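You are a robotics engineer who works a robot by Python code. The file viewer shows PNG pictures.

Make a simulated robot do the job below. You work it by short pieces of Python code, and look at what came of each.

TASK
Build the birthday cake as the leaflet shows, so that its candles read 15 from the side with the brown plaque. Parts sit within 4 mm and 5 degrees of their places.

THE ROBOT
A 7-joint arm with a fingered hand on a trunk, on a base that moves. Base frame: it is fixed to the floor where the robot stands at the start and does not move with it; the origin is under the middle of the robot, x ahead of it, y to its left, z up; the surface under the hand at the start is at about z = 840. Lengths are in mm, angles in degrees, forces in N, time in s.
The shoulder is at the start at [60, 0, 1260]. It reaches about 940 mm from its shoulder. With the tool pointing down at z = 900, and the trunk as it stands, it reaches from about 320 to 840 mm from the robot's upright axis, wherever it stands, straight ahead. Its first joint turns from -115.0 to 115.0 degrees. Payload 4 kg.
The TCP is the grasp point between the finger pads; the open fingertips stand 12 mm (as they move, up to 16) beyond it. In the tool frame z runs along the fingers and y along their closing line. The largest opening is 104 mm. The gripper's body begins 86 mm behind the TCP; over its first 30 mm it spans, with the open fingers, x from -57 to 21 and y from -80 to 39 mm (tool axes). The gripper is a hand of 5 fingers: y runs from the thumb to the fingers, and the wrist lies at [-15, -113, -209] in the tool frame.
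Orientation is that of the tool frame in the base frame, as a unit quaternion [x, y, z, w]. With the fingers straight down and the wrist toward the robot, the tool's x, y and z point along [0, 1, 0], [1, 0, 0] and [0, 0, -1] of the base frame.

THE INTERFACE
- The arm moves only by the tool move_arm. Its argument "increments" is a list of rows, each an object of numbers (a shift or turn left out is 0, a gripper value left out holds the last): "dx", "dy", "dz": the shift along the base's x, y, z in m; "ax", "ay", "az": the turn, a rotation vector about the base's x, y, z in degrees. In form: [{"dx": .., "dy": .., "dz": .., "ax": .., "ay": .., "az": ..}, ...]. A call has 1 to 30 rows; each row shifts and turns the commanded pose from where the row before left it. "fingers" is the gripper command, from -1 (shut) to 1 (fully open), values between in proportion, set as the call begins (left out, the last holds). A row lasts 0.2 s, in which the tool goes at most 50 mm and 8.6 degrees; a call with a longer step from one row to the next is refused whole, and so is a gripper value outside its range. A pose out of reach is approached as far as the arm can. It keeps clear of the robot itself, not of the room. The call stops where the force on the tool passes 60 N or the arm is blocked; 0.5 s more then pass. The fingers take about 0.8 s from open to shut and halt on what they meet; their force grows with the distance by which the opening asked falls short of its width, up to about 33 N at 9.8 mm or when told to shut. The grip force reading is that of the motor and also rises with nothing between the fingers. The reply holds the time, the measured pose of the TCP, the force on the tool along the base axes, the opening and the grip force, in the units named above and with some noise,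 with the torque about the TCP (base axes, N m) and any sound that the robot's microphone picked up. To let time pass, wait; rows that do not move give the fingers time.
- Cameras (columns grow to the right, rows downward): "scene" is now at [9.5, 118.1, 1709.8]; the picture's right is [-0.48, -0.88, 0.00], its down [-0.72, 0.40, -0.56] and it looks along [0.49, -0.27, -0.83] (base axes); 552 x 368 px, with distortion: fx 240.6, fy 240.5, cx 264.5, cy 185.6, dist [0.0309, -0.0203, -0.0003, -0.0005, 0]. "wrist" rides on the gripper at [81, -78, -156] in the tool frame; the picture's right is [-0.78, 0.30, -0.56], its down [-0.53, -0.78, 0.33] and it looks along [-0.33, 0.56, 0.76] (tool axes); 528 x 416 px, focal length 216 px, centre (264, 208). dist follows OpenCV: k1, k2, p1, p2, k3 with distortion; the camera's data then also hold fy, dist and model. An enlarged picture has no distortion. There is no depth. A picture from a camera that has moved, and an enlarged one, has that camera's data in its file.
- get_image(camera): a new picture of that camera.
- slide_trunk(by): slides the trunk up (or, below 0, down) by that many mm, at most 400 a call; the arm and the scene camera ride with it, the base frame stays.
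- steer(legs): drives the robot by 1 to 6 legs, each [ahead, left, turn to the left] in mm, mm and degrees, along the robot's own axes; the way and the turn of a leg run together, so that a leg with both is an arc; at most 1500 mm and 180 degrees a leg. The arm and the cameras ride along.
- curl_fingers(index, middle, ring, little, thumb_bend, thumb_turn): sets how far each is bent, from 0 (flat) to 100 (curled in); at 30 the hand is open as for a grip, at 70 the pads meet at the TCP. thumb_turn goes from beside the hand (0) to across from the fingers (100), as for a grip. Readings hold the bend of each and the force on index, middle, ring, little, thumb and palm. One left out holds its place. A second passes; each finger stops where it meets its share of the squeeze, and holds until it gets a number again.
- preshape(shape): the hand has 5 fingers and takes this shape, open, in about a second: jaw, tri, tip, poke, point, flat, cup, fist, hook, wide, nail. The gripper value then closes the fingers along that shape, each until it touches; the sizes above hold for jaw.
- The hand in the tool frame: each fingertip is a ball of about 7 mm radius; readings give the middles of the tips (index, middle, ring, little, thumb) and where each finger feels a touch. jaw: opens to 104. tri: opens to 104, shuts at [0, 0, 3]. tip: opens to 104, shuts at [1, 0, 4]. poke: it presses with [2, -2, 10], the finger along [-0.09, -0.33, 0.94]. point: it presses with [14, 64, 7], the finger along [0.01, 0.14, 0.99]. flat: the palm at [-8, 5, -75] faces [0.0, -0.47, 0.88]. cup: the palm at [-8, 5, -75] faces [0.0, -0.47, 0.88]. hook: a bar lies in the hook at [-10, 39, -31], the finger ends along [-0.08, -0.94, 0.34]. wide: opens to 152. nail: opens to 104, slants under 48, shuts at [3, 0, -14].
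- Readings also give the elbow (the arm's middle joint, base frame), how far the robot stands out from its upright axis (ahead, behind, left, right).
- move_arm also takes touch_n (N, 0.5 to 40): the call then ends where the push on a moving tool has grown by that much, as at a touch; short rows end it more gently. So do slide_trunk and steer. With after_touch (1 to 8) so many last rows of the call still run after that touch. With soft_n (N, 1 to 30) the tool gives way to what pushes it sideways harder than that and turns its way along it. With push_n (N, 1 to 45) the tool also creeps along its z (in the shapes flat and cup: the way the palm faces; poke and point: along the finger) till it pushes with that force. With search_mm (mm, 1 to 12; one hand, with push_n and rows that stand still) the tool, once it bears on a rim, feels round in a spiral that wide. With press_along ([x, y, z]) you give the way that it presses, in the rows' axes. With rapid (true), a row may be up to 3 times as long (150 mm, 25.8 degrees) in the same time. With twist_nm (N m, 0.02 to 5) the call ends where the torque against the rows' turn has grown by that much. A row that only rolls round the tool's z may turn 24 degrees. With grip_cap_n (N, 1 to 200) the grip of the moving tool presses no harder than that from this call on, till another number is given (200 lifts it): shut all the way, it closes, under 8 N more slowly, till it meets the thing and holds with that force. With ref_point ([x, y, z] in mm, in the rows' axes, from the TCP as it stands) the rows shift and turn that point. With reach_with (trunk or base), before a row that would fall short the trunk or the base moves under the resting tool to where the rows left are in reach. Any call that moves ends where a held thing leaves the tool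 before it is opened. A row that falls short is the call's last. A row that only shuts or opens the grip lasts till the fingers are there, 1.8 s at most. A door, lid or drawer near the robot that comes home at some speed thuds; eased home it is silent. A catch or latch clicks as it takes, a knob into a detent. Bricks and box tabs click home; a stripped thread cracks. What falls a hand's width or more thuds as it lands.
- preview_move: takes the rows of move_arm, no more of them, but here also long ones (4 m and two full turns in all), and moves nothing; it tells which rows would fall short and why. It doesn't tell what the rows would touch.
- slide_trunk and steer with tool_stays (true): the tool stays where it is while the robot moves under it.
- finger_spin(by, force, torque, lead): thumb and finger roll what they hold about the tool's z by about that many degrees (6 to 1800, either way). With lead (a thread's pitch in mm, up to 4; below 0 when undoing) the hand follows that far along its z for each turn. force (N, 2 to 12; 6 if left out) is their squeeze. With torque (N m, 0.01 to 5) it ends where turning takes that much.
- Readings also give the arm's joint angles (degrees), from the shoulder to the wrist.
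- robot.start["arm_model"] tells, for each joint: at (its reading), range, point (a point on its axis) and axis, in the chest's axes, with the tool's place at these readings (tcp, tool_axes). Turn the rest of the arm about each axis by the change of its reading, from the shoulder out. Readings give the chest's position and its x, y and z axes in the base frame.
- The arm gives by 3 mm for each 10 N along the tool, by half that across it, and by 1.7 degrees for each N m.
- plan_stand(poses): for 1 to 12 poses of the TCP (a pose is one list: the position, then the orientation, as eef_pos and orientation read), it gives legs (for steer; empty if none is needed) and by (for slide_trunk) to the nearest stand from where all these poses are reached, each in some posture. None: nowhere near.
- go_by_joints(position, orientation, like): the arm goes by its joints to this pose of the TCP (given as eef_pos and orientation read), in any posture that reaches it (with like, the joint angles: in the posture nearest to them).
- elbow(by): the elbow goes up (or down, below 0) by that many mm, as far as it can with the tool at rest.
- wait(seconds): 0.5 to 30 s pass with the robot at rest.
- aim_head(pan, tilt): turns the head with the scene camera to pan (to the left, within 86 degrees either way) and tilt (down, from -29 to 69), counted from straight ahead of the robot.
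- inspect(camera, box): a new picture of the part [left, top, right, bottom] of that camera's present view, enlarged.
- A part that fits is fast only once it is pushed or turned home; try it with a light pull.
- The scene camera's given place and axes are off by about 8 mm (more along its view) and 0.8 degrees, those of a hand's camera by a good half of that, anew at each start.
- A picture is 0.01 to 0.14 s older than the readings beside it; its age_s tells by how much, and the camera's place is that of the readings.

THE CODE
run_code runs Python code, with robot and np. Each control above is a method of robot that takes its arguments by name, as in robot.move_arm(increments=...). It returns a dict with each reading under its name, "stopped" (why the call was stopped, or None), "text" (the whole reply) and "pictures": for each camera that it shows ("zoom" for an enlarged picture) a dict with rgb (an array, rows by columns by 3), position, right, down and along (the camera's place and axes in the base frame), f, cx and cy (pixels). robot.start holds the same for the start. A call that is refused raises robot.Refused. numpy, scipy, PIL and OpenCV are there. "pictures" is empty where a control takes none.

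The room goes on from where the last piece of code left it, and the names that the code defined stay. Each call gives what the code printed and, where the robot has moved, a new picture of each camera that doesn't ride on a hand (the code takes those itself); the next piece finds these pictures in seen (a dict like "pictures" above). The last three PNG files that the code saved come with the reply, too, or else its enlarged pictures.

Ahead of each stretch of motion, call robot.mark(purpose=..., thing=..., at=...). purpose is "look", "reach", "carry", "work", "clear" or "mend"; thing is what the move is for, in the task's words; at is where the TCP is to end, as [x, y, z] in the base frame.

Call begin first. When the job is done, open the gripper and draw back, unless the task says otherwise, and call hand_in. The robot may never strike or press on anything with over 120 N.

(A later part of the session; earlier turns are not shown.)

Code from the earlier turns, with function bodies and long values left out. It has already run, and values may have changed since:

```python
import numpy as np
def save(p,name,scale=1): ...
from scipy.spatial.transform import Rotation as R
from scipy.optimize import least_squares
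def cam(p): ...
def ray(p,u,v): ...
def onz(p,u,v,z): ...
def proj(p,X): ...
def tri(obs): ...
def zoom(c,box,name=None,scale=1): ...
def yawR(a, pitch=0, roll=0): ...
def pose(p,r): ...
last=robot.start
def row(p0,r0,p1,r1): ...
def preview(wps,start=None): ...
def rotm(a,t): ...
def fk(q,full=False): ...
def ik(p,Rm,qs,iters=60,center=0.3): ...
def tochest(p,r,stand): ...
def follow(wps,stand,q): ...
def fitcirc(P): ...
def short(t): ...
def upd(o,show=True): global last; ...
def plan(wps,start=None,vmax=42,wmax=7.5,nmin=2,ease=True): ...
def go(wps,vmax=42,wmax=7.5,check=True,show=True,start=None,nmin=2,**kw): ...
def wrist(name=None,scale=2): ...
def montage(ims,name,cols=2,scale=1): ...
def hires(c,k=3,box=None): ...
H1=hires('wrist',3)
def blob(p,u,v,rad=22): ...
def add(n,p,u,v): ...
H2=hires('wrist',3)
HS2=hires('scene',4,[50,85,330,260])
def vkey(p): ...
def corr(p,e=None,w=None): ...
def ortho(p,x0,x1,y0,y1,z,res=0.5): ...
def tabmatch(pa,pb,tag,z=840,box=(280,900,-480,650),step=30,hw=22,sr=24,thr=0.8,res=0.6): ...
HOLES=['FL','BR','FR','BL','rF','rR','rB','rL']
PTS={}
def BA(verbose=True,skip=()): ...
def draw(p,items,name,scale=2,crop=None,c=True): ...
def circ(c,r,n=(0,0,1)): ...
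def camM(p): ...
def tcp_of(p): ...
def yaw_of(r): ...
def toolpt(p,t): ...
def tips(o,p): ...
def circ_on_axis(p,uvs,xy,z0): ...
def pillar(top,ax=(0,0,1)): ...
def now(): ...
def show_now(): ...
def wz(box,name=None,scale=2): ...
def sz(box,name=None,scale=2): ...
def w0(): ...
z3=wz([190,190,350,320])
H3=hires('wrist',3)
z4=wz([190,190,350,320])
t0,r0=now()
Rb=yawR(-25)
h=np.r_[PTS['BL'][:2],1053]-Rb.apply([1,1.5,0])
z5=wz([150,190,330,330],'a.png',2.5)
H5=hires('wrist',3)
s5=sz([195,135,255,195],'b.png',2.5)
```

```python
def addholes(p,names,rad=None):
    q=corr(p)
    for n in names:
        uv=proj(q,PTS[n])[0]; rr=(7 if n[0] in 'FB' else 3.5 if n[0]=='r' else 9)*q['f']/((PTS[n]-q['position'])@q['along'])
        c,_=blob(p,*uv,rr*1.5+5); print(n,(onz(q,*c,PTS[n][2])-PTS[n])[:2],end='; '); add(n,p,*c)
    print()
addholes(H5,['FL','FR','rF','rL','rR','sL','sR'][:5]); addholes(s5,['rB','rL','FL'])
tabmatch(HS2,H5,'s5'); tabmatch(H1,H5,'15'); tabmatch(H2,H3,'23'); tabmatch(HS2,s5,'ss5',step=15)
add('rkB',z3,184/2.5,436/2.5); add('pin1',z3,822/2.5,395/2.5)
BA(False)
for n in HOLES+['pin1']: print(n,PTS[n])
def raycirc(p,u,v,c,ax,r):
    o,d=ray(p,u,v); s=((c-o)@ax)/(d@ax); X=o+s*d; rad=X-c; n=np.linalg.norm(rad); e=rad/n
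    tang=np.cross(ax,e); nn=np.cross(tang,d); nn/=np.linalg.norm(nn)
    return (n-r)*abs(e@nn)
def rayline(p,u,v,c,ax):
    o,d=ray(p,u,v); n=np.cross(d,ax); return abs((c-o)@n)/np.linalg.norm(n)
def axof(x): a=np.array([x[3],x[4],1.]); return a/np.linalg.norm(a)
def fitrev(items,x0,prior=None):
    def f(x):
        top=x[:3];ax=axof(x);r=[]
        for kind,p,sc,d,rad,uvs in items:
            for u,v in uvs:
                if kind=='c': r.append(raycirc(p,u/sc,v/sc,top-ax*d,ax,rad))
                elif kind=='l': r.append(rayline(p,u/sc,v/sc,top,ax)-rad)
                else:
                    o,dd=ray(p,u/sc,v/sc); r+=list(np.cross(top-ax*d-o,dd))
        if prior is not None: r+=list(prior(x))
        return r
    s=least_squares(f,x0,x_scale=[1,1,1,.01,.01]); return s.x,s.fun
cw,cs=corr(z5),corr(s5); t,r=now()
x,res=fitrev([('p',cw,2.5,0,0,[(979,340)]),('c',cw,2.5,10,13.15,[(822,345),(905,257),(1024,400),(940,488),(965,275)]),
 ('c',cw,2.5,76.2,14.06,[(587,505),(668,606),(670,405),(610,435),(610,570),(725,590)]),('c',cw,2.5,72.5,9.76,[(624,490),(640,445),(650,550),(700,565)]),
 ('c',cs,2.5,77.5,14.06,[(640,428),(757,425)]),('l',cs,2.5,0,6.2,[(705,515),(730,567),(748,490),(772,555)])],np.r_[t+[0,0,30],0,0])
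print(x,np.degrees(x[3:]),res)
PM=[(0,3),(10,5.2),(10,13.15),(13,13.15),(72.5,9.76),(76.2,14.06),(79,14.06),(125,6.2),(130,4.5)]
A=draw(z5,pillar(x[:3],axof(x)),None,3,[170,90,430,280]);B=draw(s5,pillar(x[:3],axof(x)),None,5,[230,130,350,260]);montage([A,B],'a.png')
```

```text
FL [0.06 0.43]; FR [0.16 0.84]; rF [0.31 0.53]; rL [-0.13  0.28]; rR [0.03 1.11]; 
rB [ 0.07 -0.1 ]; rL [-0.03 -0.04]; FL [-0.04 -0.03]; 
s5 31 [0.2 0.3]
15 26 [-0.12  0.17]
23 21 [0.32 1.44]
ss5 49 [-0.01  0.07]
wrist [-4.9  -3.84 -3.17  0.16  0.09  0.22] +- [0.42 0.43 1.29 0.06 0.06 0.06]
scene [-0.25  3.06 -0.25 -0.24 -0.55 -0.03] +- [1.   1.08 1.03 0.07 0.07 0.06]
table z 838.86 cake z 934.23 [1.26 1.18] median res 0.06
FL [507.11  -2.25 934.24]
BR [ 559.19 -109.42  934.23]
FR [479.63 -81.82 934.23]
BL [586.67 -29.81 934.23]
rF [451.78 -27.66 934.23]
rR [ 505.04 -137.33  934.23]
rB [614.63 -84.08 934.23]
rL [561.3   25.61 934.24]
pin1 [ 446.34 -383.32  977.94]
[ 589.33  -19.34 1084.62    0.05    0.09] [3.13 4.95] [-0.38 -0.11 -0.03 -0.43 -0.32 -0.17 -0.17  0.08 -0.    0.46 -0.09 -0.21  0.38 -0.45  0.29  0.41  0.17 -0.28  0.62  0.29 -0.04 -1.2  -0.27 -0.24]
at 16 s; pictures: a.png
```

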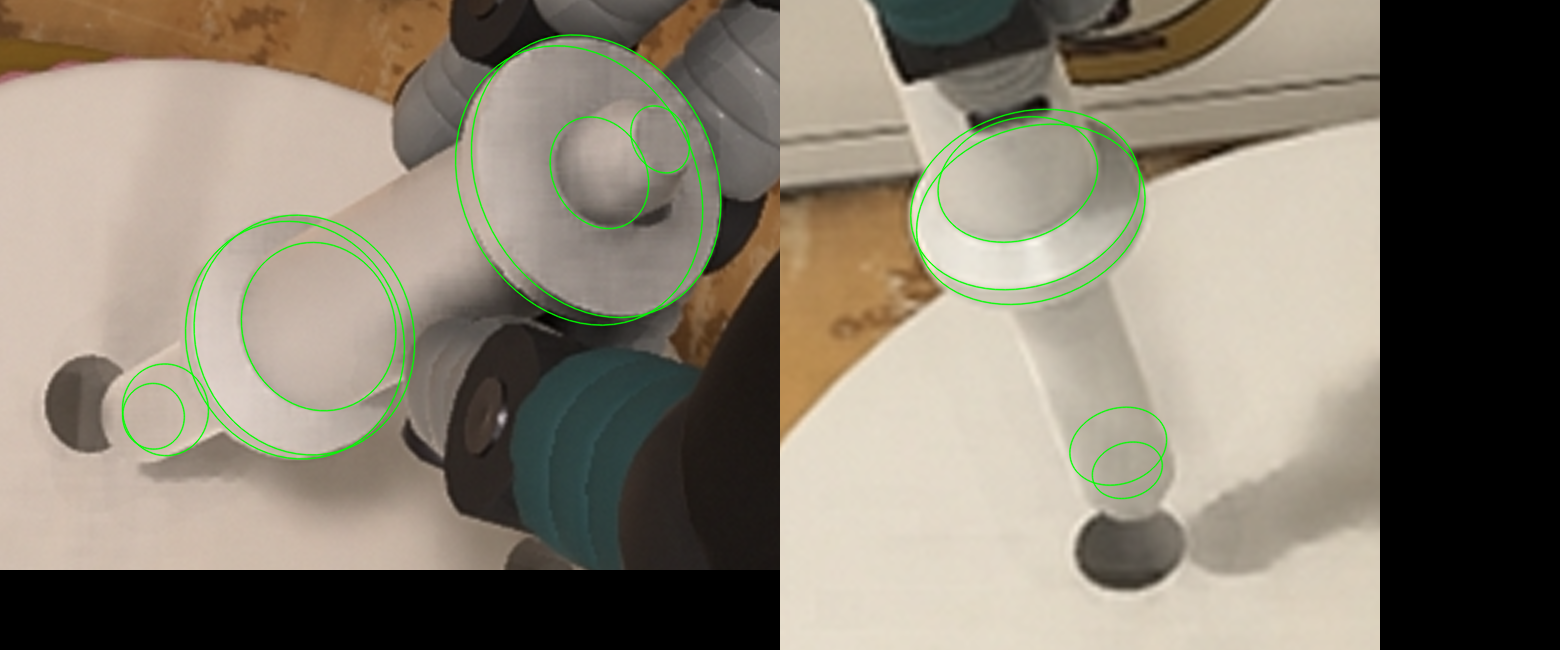

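```python
def upright(t,r,tip,ax,target):
    """hand pose that makes axis ax vertical and puts the point tip at target"""
    v=np.cross(ax,[0,0,1]); dR=R.from_rotvec(v/np.linalg.norm(v)*np.arcsin(np.linalg.norm(v))) if np.linalg.norm(v)>1e-9 else R.identity()
    return np.array(target,float)+dR.apply(t-tip),dR*r
ax=axof(x); tip=x[:3]-134*ax; print(tip)
HELD=(r.inv().apply(x[:3]-t),r.inv().apply(ax))
tn,rn=upright(t,r,tip,ax,PTS['BL']+[0,0,4]); print(tn)
go([(tn,rn)],vmax=10,wmax=3)
t,r=show_now()
z6=wz([170,220,320,320]); s6=sz([200,140,250,185])
top=t+r.apply(HELD[0]);ax=r.apply(HELD[1]);print(top-134*ax,ax*57.3)
PM=[(0,3),(10,5.2),(10,13.15),(72.5,9.76),(76.2,14.06),(80,14.06),(130,6.2),(134,4.5)]
A=draw(z6,pillar(top,ax),None,2.5,[100,50,450,330]);B=draw(s6,pillar(top,ax),None,4,[200,120,400,300]);montage([A,B],'a.png')
```

```text
[582.04 -30.85 951.32]
[ 583.23  -34.64 1038.52]
t 17.1 stop None pos [583.0, -36.1, 1038.6] yaw -24.8 z-axis [ 0.05  0.08 -0.99] F [-0.3, -0.2, 0.5] T [-0.01, -0.02, 0.0] w 3.7 gf 12.9 ff [13.4, 0.1, 0.1, 0.0, 14.0, 0.0] q [  3.  37.  -0. 110.  64. -10. -43.]
    touch [[8.8, 8.8, 5.1], None, None, None, [2.2, -6.9, 3.2]]
now [ 582.77  -36.24 1038.19] yaw -24.74 tilt [2.95 4.94]
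[586.15 -31.78 937.89] [ 0.03  0.22 57.3 ]
at 17 s; pictures: scene, a.png
```

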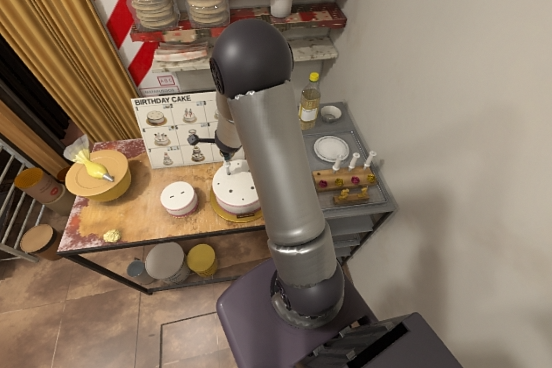

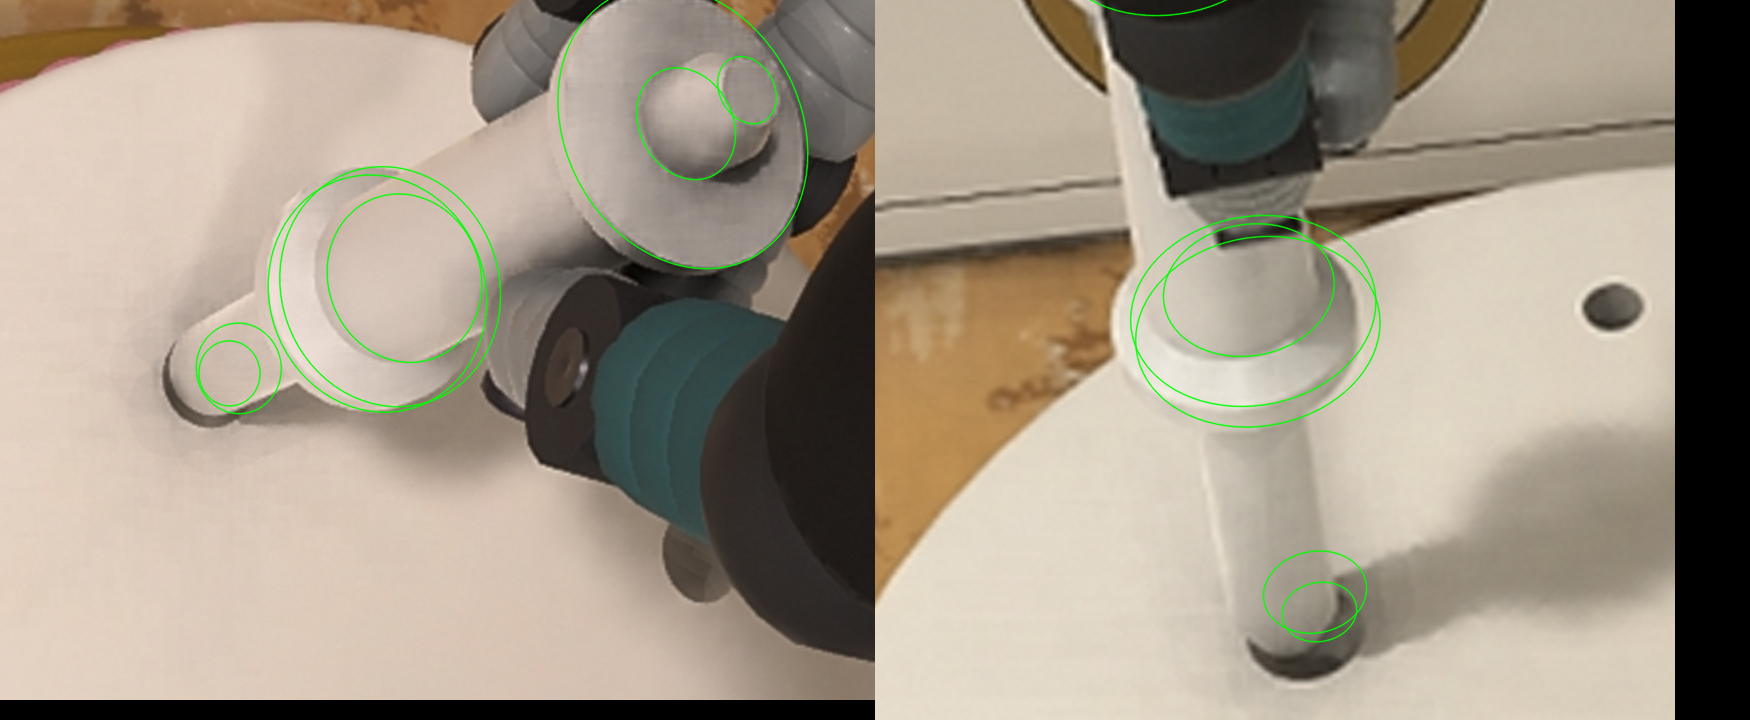

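```python
def A2(pts,sc,org,off=0): return [((u-off)/sc+org[0],v/sc+org[1]) for u,v in pts]
cw,cs=corr(z6),corr(s6)
W=lambda pts:A2(pts,2.5,(100,50)); S=lambda pts:A2(pts,4,(200,120),875)
x,res=fitrev([('p',cw,1,0,0,W([(748,88)])),('c',cw,1,10,13.15,W([(806,150),(705,268),(556,100)])),
 ('c',cw,1,72.5,9.76,W([(316,270),(400,362)])),('c',cw,1,76.2,14.06,W([(266,280),(375,410),(365,168)])),('l',cw,1,0,6.4,W([(215,313),(250,295),(260,398),(295,383)])),
 ('c',cs,1,77.5,14.06,S([(1112,330),(1357,325)])),('l',cs,1,0,6.4,S([(1207,470),(1232,610),(1312,450),(1334,580)]))],np.r_[top,0,0])
ax=axof(x);print(x,np.degrees(x[3:]),res,'tip',x[:3]-134*ax,PTS['BL'])
A=draw(z6,pillar(x[:3],ax),None,2.5,[100,50,450,330]);B=draw(s6,pillar(x[:3],ax),None,4,[200,120,400,300]);montage([A,B],'a.png')
```

```text
[ 585.95  -30.83 1072.9     0.     -0.02] [ 0.02 -1.3 ] [ 0.14 -0.06  0.1  -0.   -0.08  0.21 -0.46 -0.1  -0.26  0.27 -0.31  0.16 -0.12 -0.18 -0.04 -0.06  0.01 -0.16  0.03 -0.2  -0.24] tip [585.91 -27.79 938.93] [586.67 -29.81 934.23]
at 17 s; pictures: a.png
```

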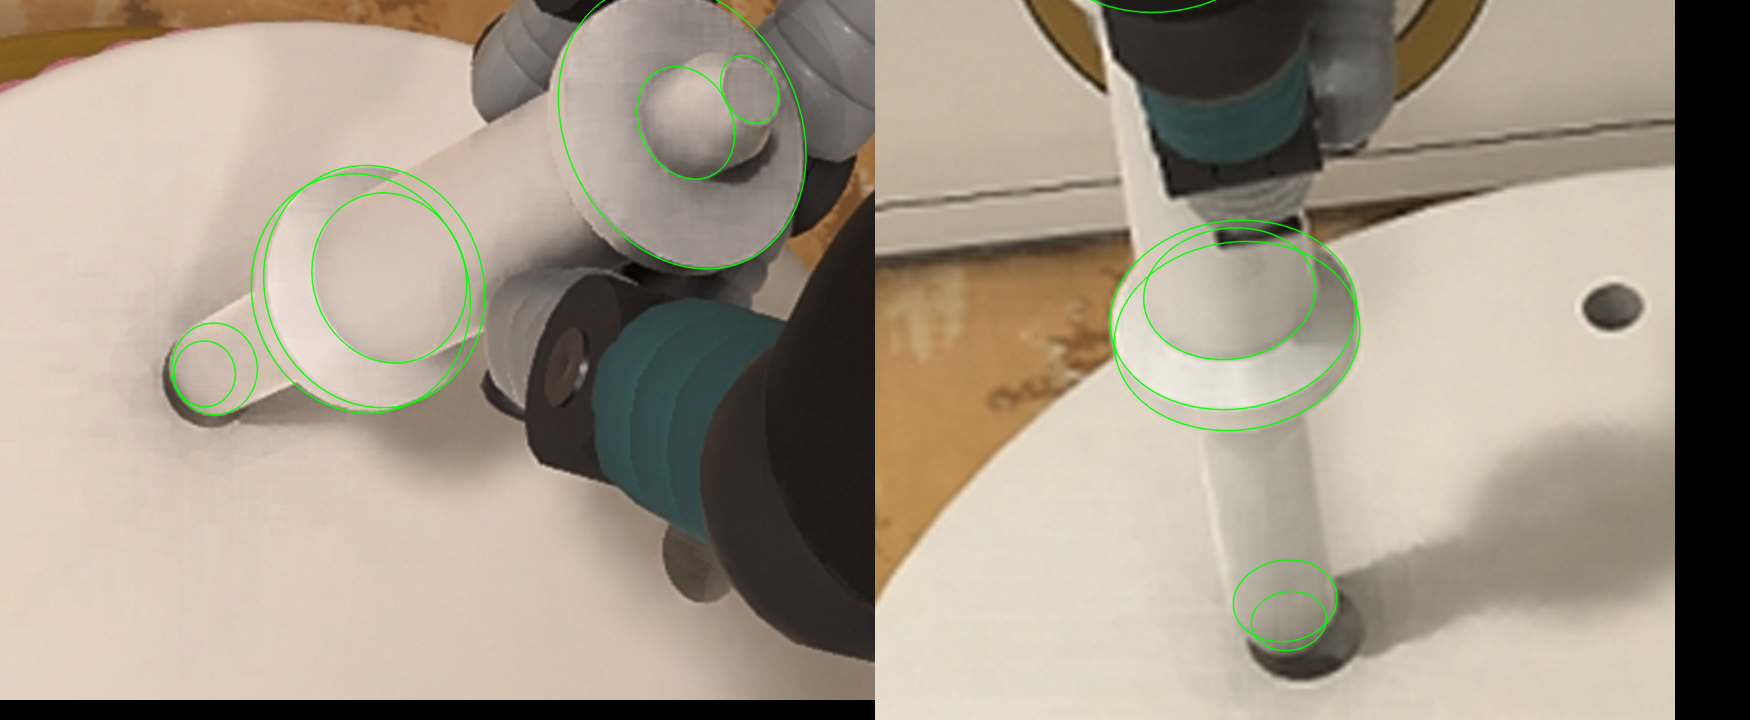

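```python
def mm(*rows): return [dict(dx=float(a)/1000,dy=float(b)/1000,dz=float(c)/1000) for a,b,c in rows]
robot.mark(purpose='carry',thing='pillar',at=[583.5,-36.5,979.])
upd(robot.move_arm(increments=mm((0.7,-1.5,-1.5),(0,0,-3),(0,0,-4),(0,0.5,-5),(0,0.7,-5),*[(0,0,-5)]*7,(0,0,-3),(0,0,-2),(0,0,-2),(0,0,-2)),touch_n=6))
t,r=show_now()
z7=wz([170,200,330,320]); s7=sz([200,140,250,185])
top=PTS['BL']+[0,0,80]
A=draw(z7,pillar(top),None,2);B=draw(s7,pillar(top),None,3,[150,50,420,330]);montage([A,B],'a.png')
```

```text
t 20.9 stop stopped in row 16: the force on the tool changed by as much as was asked; the commanded pose now lies on the row's line, as far along as the tool got pos [583.7, -36.4, 982.0] yaw -24.7 z-axis [ 0.05  0.09 -0.99] F [1.0, 0.4, 1.7] T [0.02, -0.03, 0.0] w 2.7 gf 21.1 ff [18.1, 2.8, 0.0, 0.0, 18.3, 0.1] q [ 12.  46.  11. 109.  48. -19. -32.]
    touch [[5.9, 11.1, 5.5], [-3.5, 0.5, -3.6], None, None, [2.4, -7.6, 3.0]]
now [584.59 -35.   983.83] yaw -24.67 tilt [3.09 4.87]
at 21 s; pictures: scene
```

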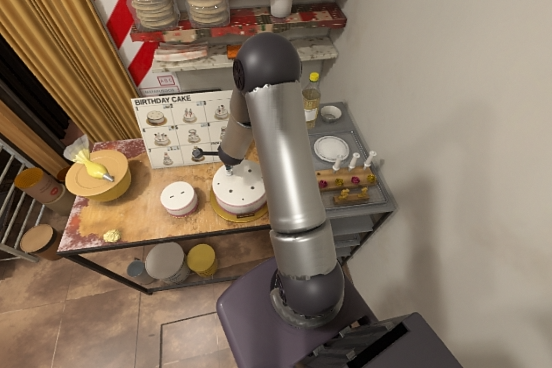

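```python
montage([A,B],'p1.png'); print(last['text'])
```

```text
time: 20.9
eef_pos: [583.7, -36.4, 982.0]
orientation: [0.841, 0.539, 0.046, -0.022]
ft_force: [1.0, 0.4, 1.7]
ft_torque: [0.02, -0.03, 0.0]
gripper_width: 2.7
gripper_force: 21.1
shape: tri
bend: [63.0, 74.0, 100.0, 100.0, 67.0, 100.0]
finger forces: [18.1, 2.8, 0.0, 0.0, 18.3, 0.1]
fingertips: [[5.2, 13.8, 4.5], [-10.5, -4.9, -1.8], [-24.8, -4.0, -66.0], [-37.2, -5.2, -71.7], [1.1, -11.9, 3.5]]
touch: [[5.9, 11.1, 5.5], [-3.5, 0.5, -3.6], -, -, [2.4, -7.6, 3.0]]
joint angles: [11.9, 46.3, 11.0, 108.6, 48.5, -19.0, -32.2]
elbow: [307.2, -52.7, 1504.1]
joints allow a turn about the tool's z of: [330.0, -220.0]
trunk travel left (down, up): [-840.0, 150.0]
robot x, y, heading: [2.6, 4.0, 0.0]
stands out: [624.0, 276.0, 276.0, 276.0]
chest position: [1.6, -0.4, 1260.3]
chest axes: [[1.0, 0.0, -0.0016], [0.0, 1.0, -0.0005], [0.0016, 0.0005, 1.0]]
head pan, tilt: [-29.0, 55.8]
stopped in row 16: the force on the tool changed by as much as was asked; the commanded pose now lies on the row's line, as far along as the tool got
at 21 s; pictures: none, as the robot has not moved
```

```python
_montage=montage
def montage(ims,name,cols=2,scale=1):
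    w=max(i.shape[1] for i in ims)*cols; h=max(i.shape[0] for i in ims)*((len(ims)+cols-1)//cols)
    _montage(ims,name,cols,min(scale,1750/w,1500/h))
montage([A,B],'a.png')
```

```text
at 21 s; pictures: a.png
```

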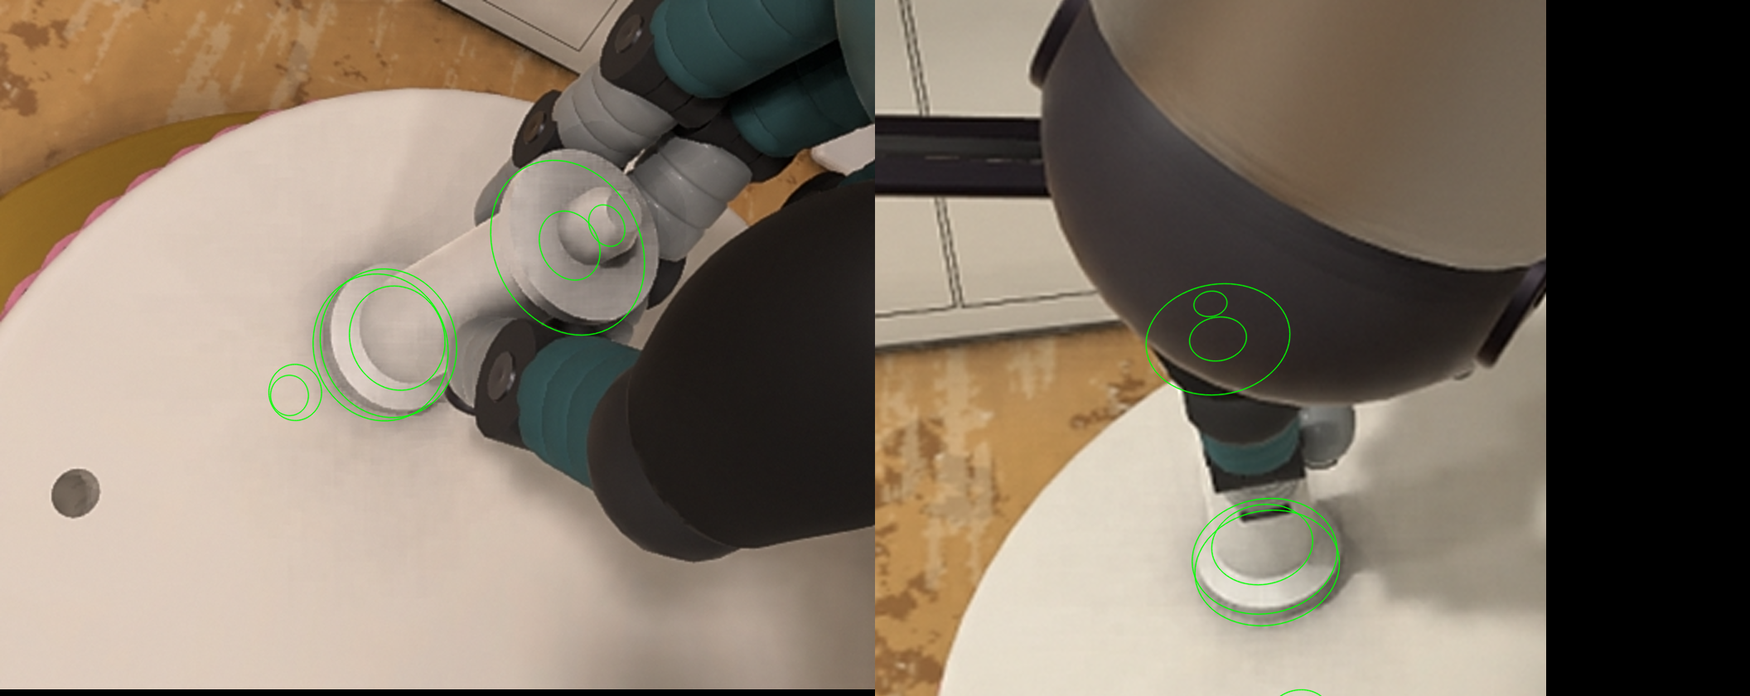

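```python
robot.mark(purpose='work',thing='pillar',at=[584,-35.5,978.])
upd(robot.move_arm(increments=mm(*[(0,0,-2)]*6),touch_n=16))
t,r=show_now(); print(last['fingertips'])
z7=wz([170,200,330,320]); s7=sz([200,140,250,185])
A=draw(z7,pillar(top),None,3,[150,70,420,280]);B=draw(s7,pillar(top),None,5,[230,200,360,320]);montage([A,B],'a.png')
```

```text
t 22.7 stop stopped in row 6: the force on the tool changed by as much as was asked; the commanded pose now lies on the row's line, as far along as the tool got pos [583.6, -35.8, 982.1] yaw -24.7 z-axis [ 0.06  0.09 -0.99] F [-1.7, 1.9, 3.3] T [0.09, -0.06, 0.0] w 0.2 gf 22.8 ff [16.6, 0.4, 0.0, 0.0, 25.8, 0.1] q [ 13.  47.  12. 109.  47. -20. -31.]
    touch [[10.4, 11.1, 4.9], [-0.9, 8.1, -10.9], None, None, [0.8, -7.1, 1.7]]
now [584.28 -37.08 981.75] yaw -24.62 tilt [3.44 5.04]
[[11.0, 13.5, 5.4], [-9.2, -5.9, -2.6], [-24.8, -4.0, -66.0], [-37.2, -5.2, -71.7], [0.0, -9.8, 1.9]]
at 23 s; pictures: scene, a.png
```

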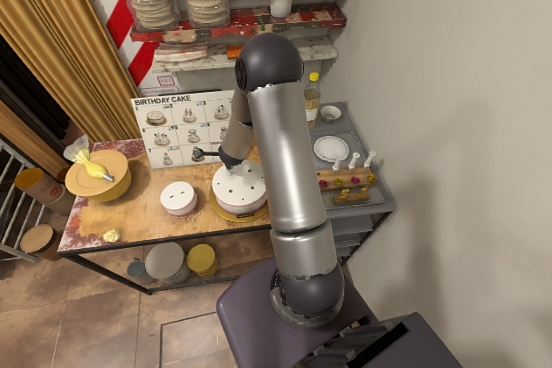

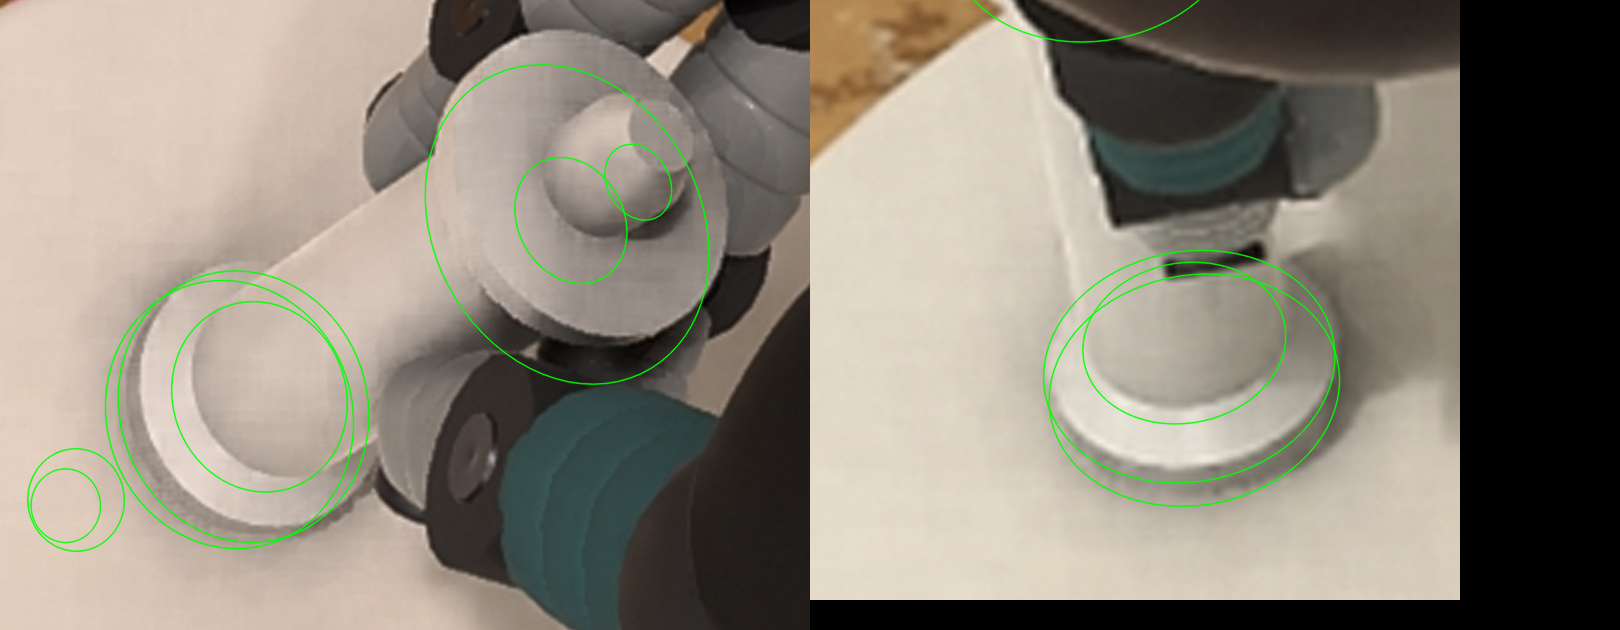

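```python
import re
def cmdpos():
    t=robot.preview_move(increments=[dict(dz=0.0)])['text']
    F=np.array(eval(re.search(r'base frame\): (\[\[.*?\]\])',t).group(1))); _,r=now()
    return (F-r.apply(np.array(last['fingertips']))).mean(0)
robot.mark(purpose='clear',thing='pillar',at=[584,-37,1045.])
upd(robot.move_arm(increments=[dict()],fingers=0.05))
t,r=show_now(); print('cmd',cmdpos())
PIL=np.array([[446.3,-383.4],[421.9,-447.0],[397.5,-511.1],[373.2,-574.9]])
Ra=yawR(-45); g=np.r_[PIL[1],947]-Ra.apply([0.6,0.8,0])
wps=[(t+[0,0,70],r),([490,-250,1070],yawR(-36)),(g+[0,0,85],Ra),(g+[0,0,22],Ra)]
robot.mark(purpose='reach',thing='pillar',at=[float(x) for x in g])
go(wps); t,r=show_now(); print('cmd',cmdpos(),'aim',g)
z8=wz([170,190,340,320]); s8=sz([200,140,250,185])
A=draw(z8,pillar(np.r_[PIL[1],977.8])+tips(last,z8),None,2);B=draw(s8,pillar(top+[0,0,0]),None,3,[150,50,420,330]);montage([A,B],'a.png')
```

```text
t 24.7 stop None pos [583.4, -35.7, 982.4] yaw -24.7 z-axis [ 0.06  0.09 -0.99] F [0.1, 0.3, -0.6] T [0.05, -0.01, 0.0] w 53.8 gf 0.1 ff [0.0, 0.1, 0.0, 0.0, 0.1, 0.1] q [ 13.  46.  12. 109.  47. -20. -31.]
now [584.05 -36.97 982.12] yaw -24.64 tilt [3.41 4.98]
cmd [584.08 -36.49 980.84]
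t 29.3 stop None pos [421.4, -448.7, 967.6] yaw -45.3 z-axis [-0.01  0.   -1.  ] F [0.0, -0.2, 0.1] T [-0.03, 0.0, 0.03] w 53.8 gf 0.1 ff [0.1, 0.0, 0.1, 0.0, 0.1, 0.0] q [ 66.  54.  15.  95.  43.  -5. -59.]
now [ 421.03 -448.7   969.04] yaw -45.28 tilt [-0.32  0.29]
cmd [ 420.9  -446.35  967.84] aim [ 420.91 -446.86  947.  ]
at 29 s; pictures: scene, a.png
```

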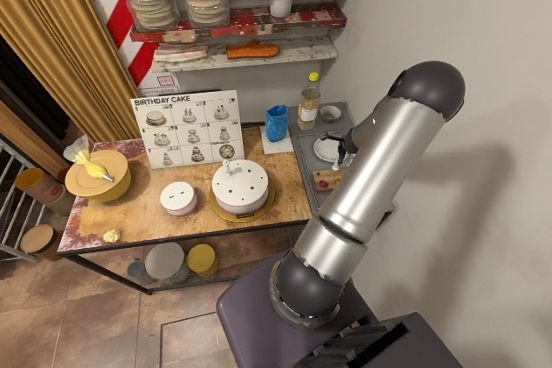

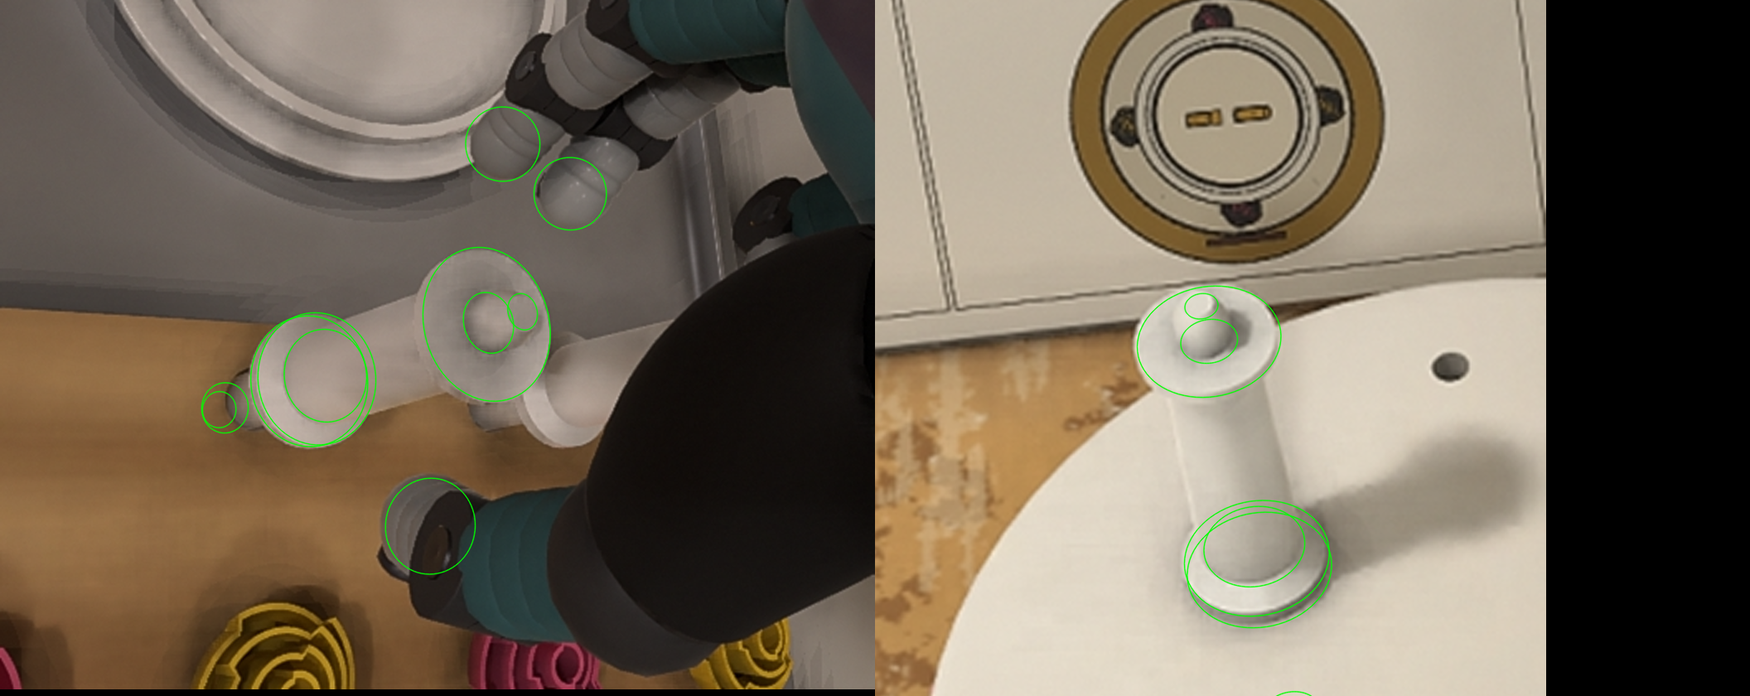

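```python
go([(g,Ra)],vmax=14); show_now()
upd(robot.move_arm(increments=[dict()],fingers=-0.81)); t,r=show_now(); print(last['fingertips'],last['bend'])
z9=wz([170,190,340,320]); draw(z9,pillar(np.r_[PIL[1],977.8])+tips(last,z9),'a.png',2);
```

```text
t 30.4 stop None pos [422.3, -446.4, 946.0] yaw -44.7 z-axis [-0.   -0.01 -1.  ] F [-0.4, 0.4, 0.3] T [0.01, 0.01, -0.01] w 53.8 gf 0.0 ff [0.0, 0.1, 0.0, 0.1, 0.0, 0.0] q [ 69.  57.  20.  95.  39.  -9. -59.]
now [ 421.16 -445.92  946.76] yaw -44.86 tilt [-0.24 -0.34]
t 32.1 stop None pos [422.2, -446.4, 945.9] yaw -44.7 z-axis [-0.   -0.01 -1.  ] F [-0.4, -0.2, -0.4] T [0.01, -0.03, 0.02] w 11.4 gf 10.2 ff [6.0, 5.7, 0.1, 0.1, 10.9, 0.1] q [ 69.  57.  20.  95.  39.  -9. -59.]
    touch [[6.0, 8.3, 3.7], [-5.3, 6.9, 3.9], None, None, [1.1, -9.4, 3.6]]
now [ 421.14 -445.92  946.67] yaw -44.86 tilt [-0.21 -0.34]
[[9.0, 12.6, 3.6], [-8.8, 10.6, 3.8], [-24.5, -8.1, -60.9], [-35.5, -7.4, -67.5], [-0.3, -14.3, 3.1]] [66.0, 67.0, 99.0, 100.0, 65.0, 100.0]
at 32 s; pictures: scene, a.png
```

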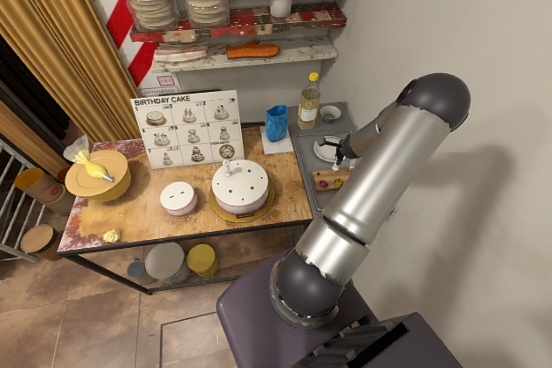

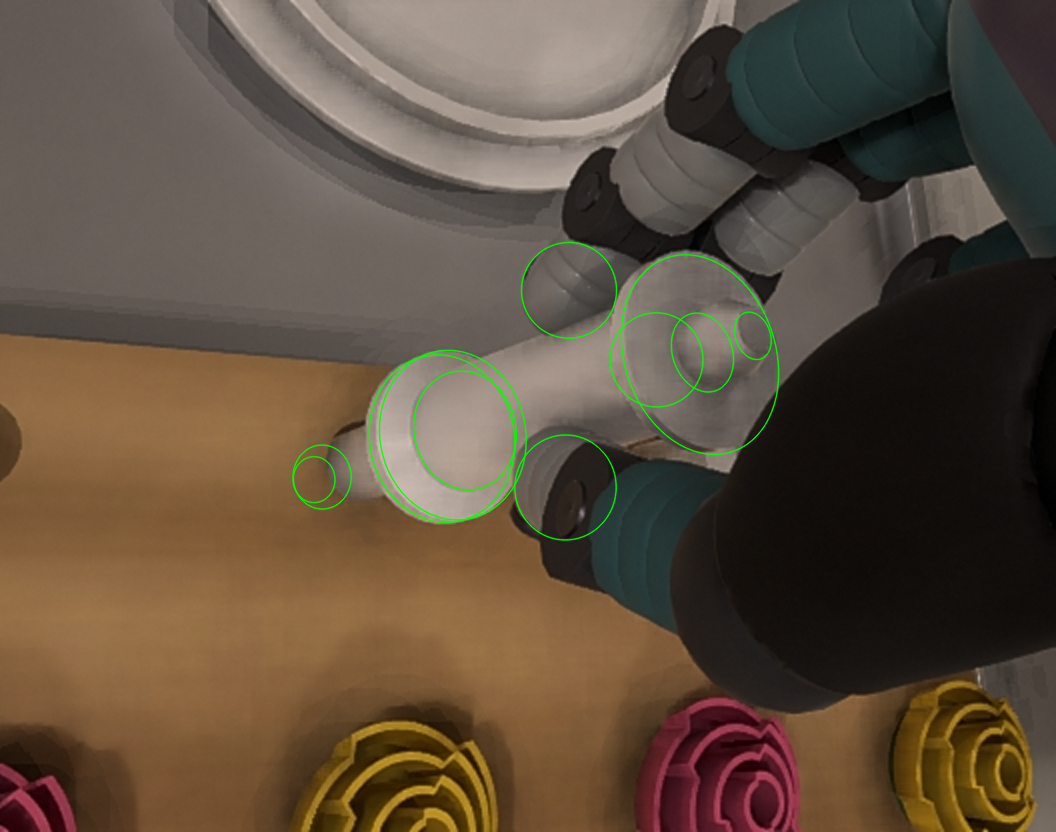

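```python
HELD=(r.inv().apply(np.r_[PIL[1],977.8]-t),r.inv().apply([0,0,1]))
Rb=yawR(-25); h=PTS['BR']+[0,0,10+134]-Rb.apply(HELD[0])
robot.mark(purpose='carry',thing='pillar',at=[float(h[0]),float(h[1]),982.])
go([(t+[0,0,58],r),([455,-370,1075],yawR(-42)),(h+[-8,-18,28],Rb),(h,Rb)])
t,r=show_now(); print('cmd',cmdpos(),h,last['fingertips'])
top=t+r.apply(HELD[0]);ax=r.apply(HELD[1])
za=wz([175,215,320,320]); sa=sz([215,135,265,185])
A=draw(za,pillar(top,ax)+[(circ(PTS['BR'],6.9),(255,0,0))],'a.png',3);B=draw(sa,pillar(top,ax),'b.png',2)
```

```text
t 36.4 stop None pos [557.2, -107.2, 1046.1] yaw -25.2 z-axis [-0.  0. -1.] F [0.6, -0.1, 0.2] T [-0.01, 0.04, 0.0] w 10.2 gf 3.6 ff [2.5, 2.3, 0.1, 0.1, 3.0, 0.1] q [  2.  35. -11. 112.  63.  -4. -48.]
    touch [[5.7, 8.5, 4.2], [-5.4, 6.6, 3.7], None, None, [1.2, -8.2, 2.5]]
now [ 556.95 -108.13 1046.7 ] yaw -25.34 tilt [-0.25  0.08]
cmd [ 557.76 -107.08 1045.93] [ 558.15 -108.45 1047.1 ] [[9.0, 12.6, 3.6], [-8.2, 10.8, 3.4], [-24.8, -4.8, -61.6], [-37.3, -6.9, -67.5], [-0.9, -15.8, 2.8]]
at 36 s; pictures: scene, a.png, b.png
```

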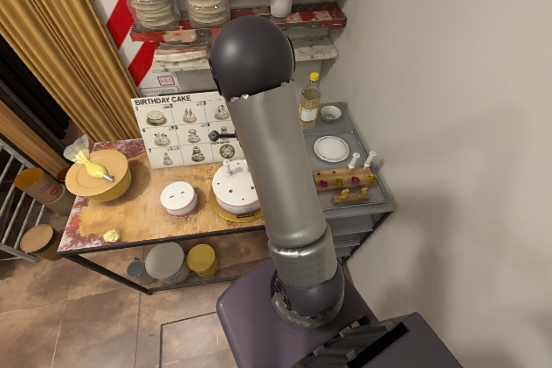

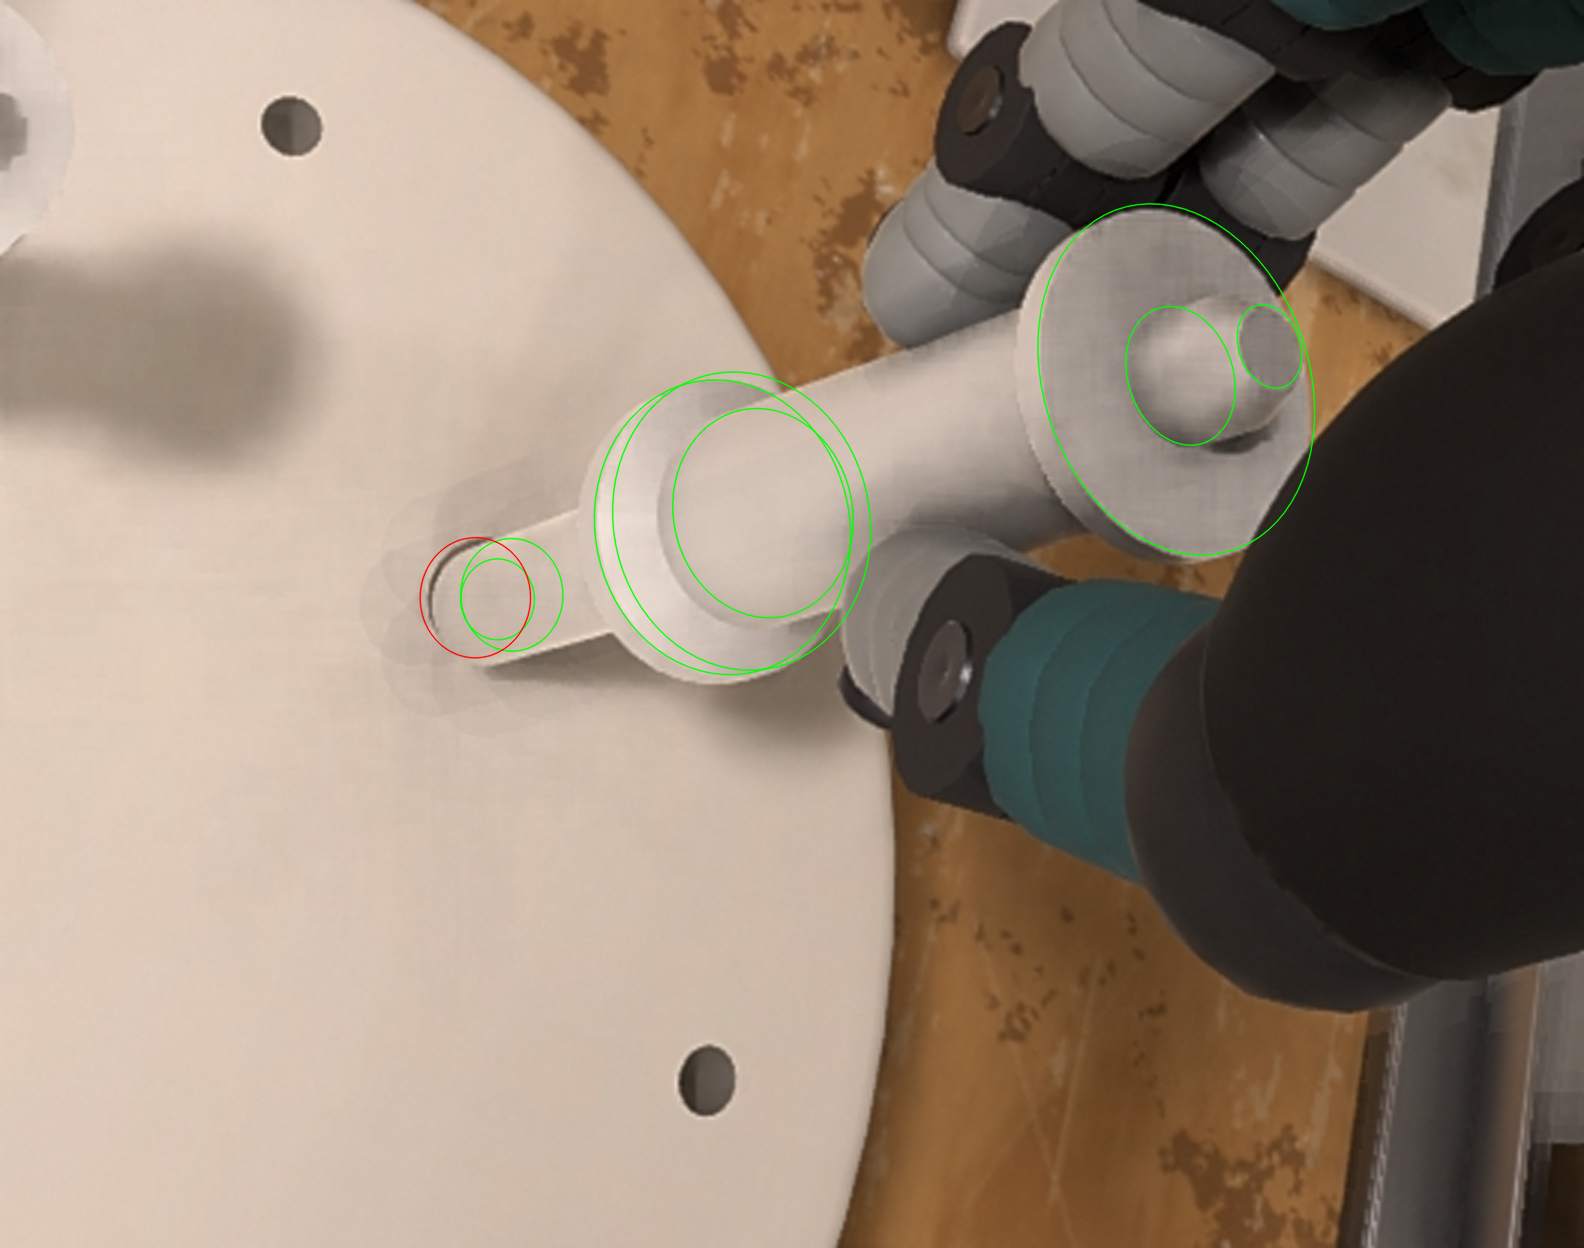

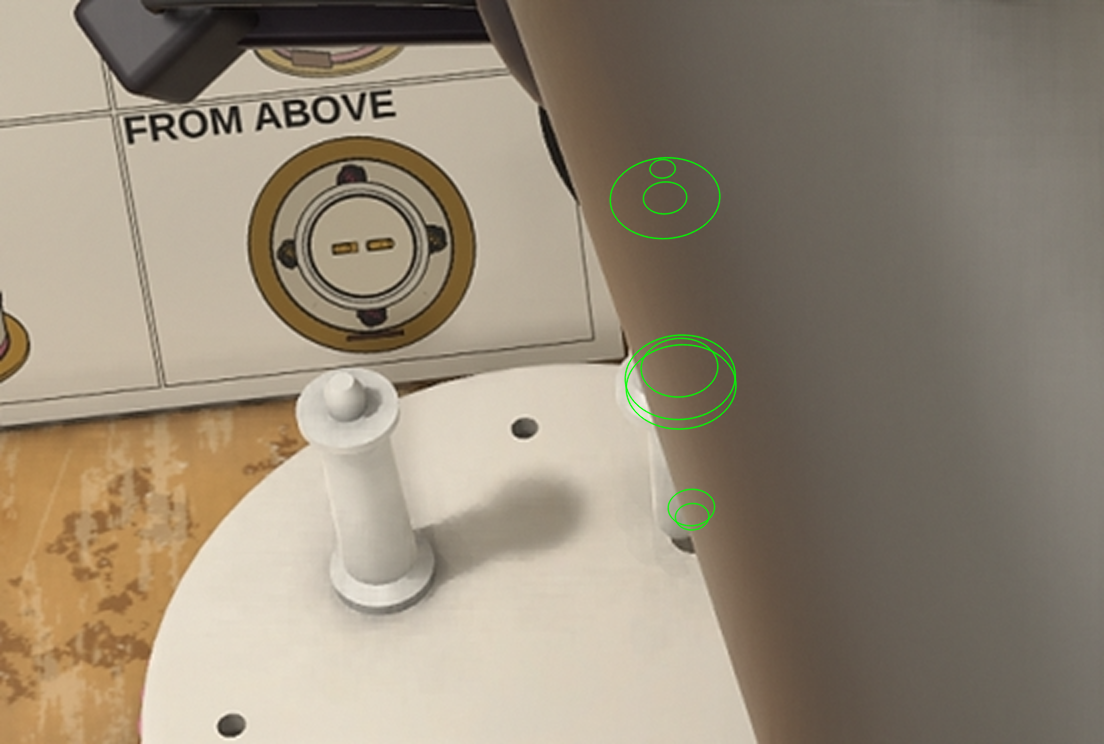

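```python
cw,cs=corr(za),corr(sa)
x,res=fitrev([('p',cw,3,0,0,[(1270,348)]),('c',cw,3,10,13.15,[(1150,209),(1037,350),(1200,556),(1290,300)]),
 ('c',cw,3,72.5,9.76,[(657,510),(760,623)]),('c',cw,3,76.2,14.06,[(597,520),(720,683)]),('c',cw,3,80,14.06,[(578,520)]),('l',cw,3,0,6.4,[(500,538),(575,511),(490,667),(610,632)]),('c',cw,3,130,6.3,[(433,605)]),
 ('c',cs,2,77.5,14.06,[(616,385)]),('l',cs,2,0,6.4,[(651,450),(660,515)])],np.r_[top,0,0])
ax=axof(x);print(x,np.degrees(x[3:]),res,'tip',x[:3]-134*ax,PTS['BR'])
addholes(za,['rB','rR'])
A=draw(za,pillar(x[:3],ax),None,2.5,[100,50,450,280]);B=draw(sa,pillar(x[:3],ax),None,4,[250,140,400,300]);montage([A,B],'a.png')
```

```text
[ 557.55 -107.57 1079.84    0.01   -0.02] [ 0.57 -1.37] [ 0.16  0.08 -0.02 -0.44 -0.02 -0.25  0.37  0.03 -0.34 -0.1   0.3  -0.08  0.12 -0.01  0.04 -0.04  0.34  0.25  0.34 -0.69] tip [ 556.22 -104.36  945.89] [ 559.19 -109.42  934.23]
rB [-0.21 -1.22]; rR [-0.44 -1.12];
at 36 s; pictures: a.png
```

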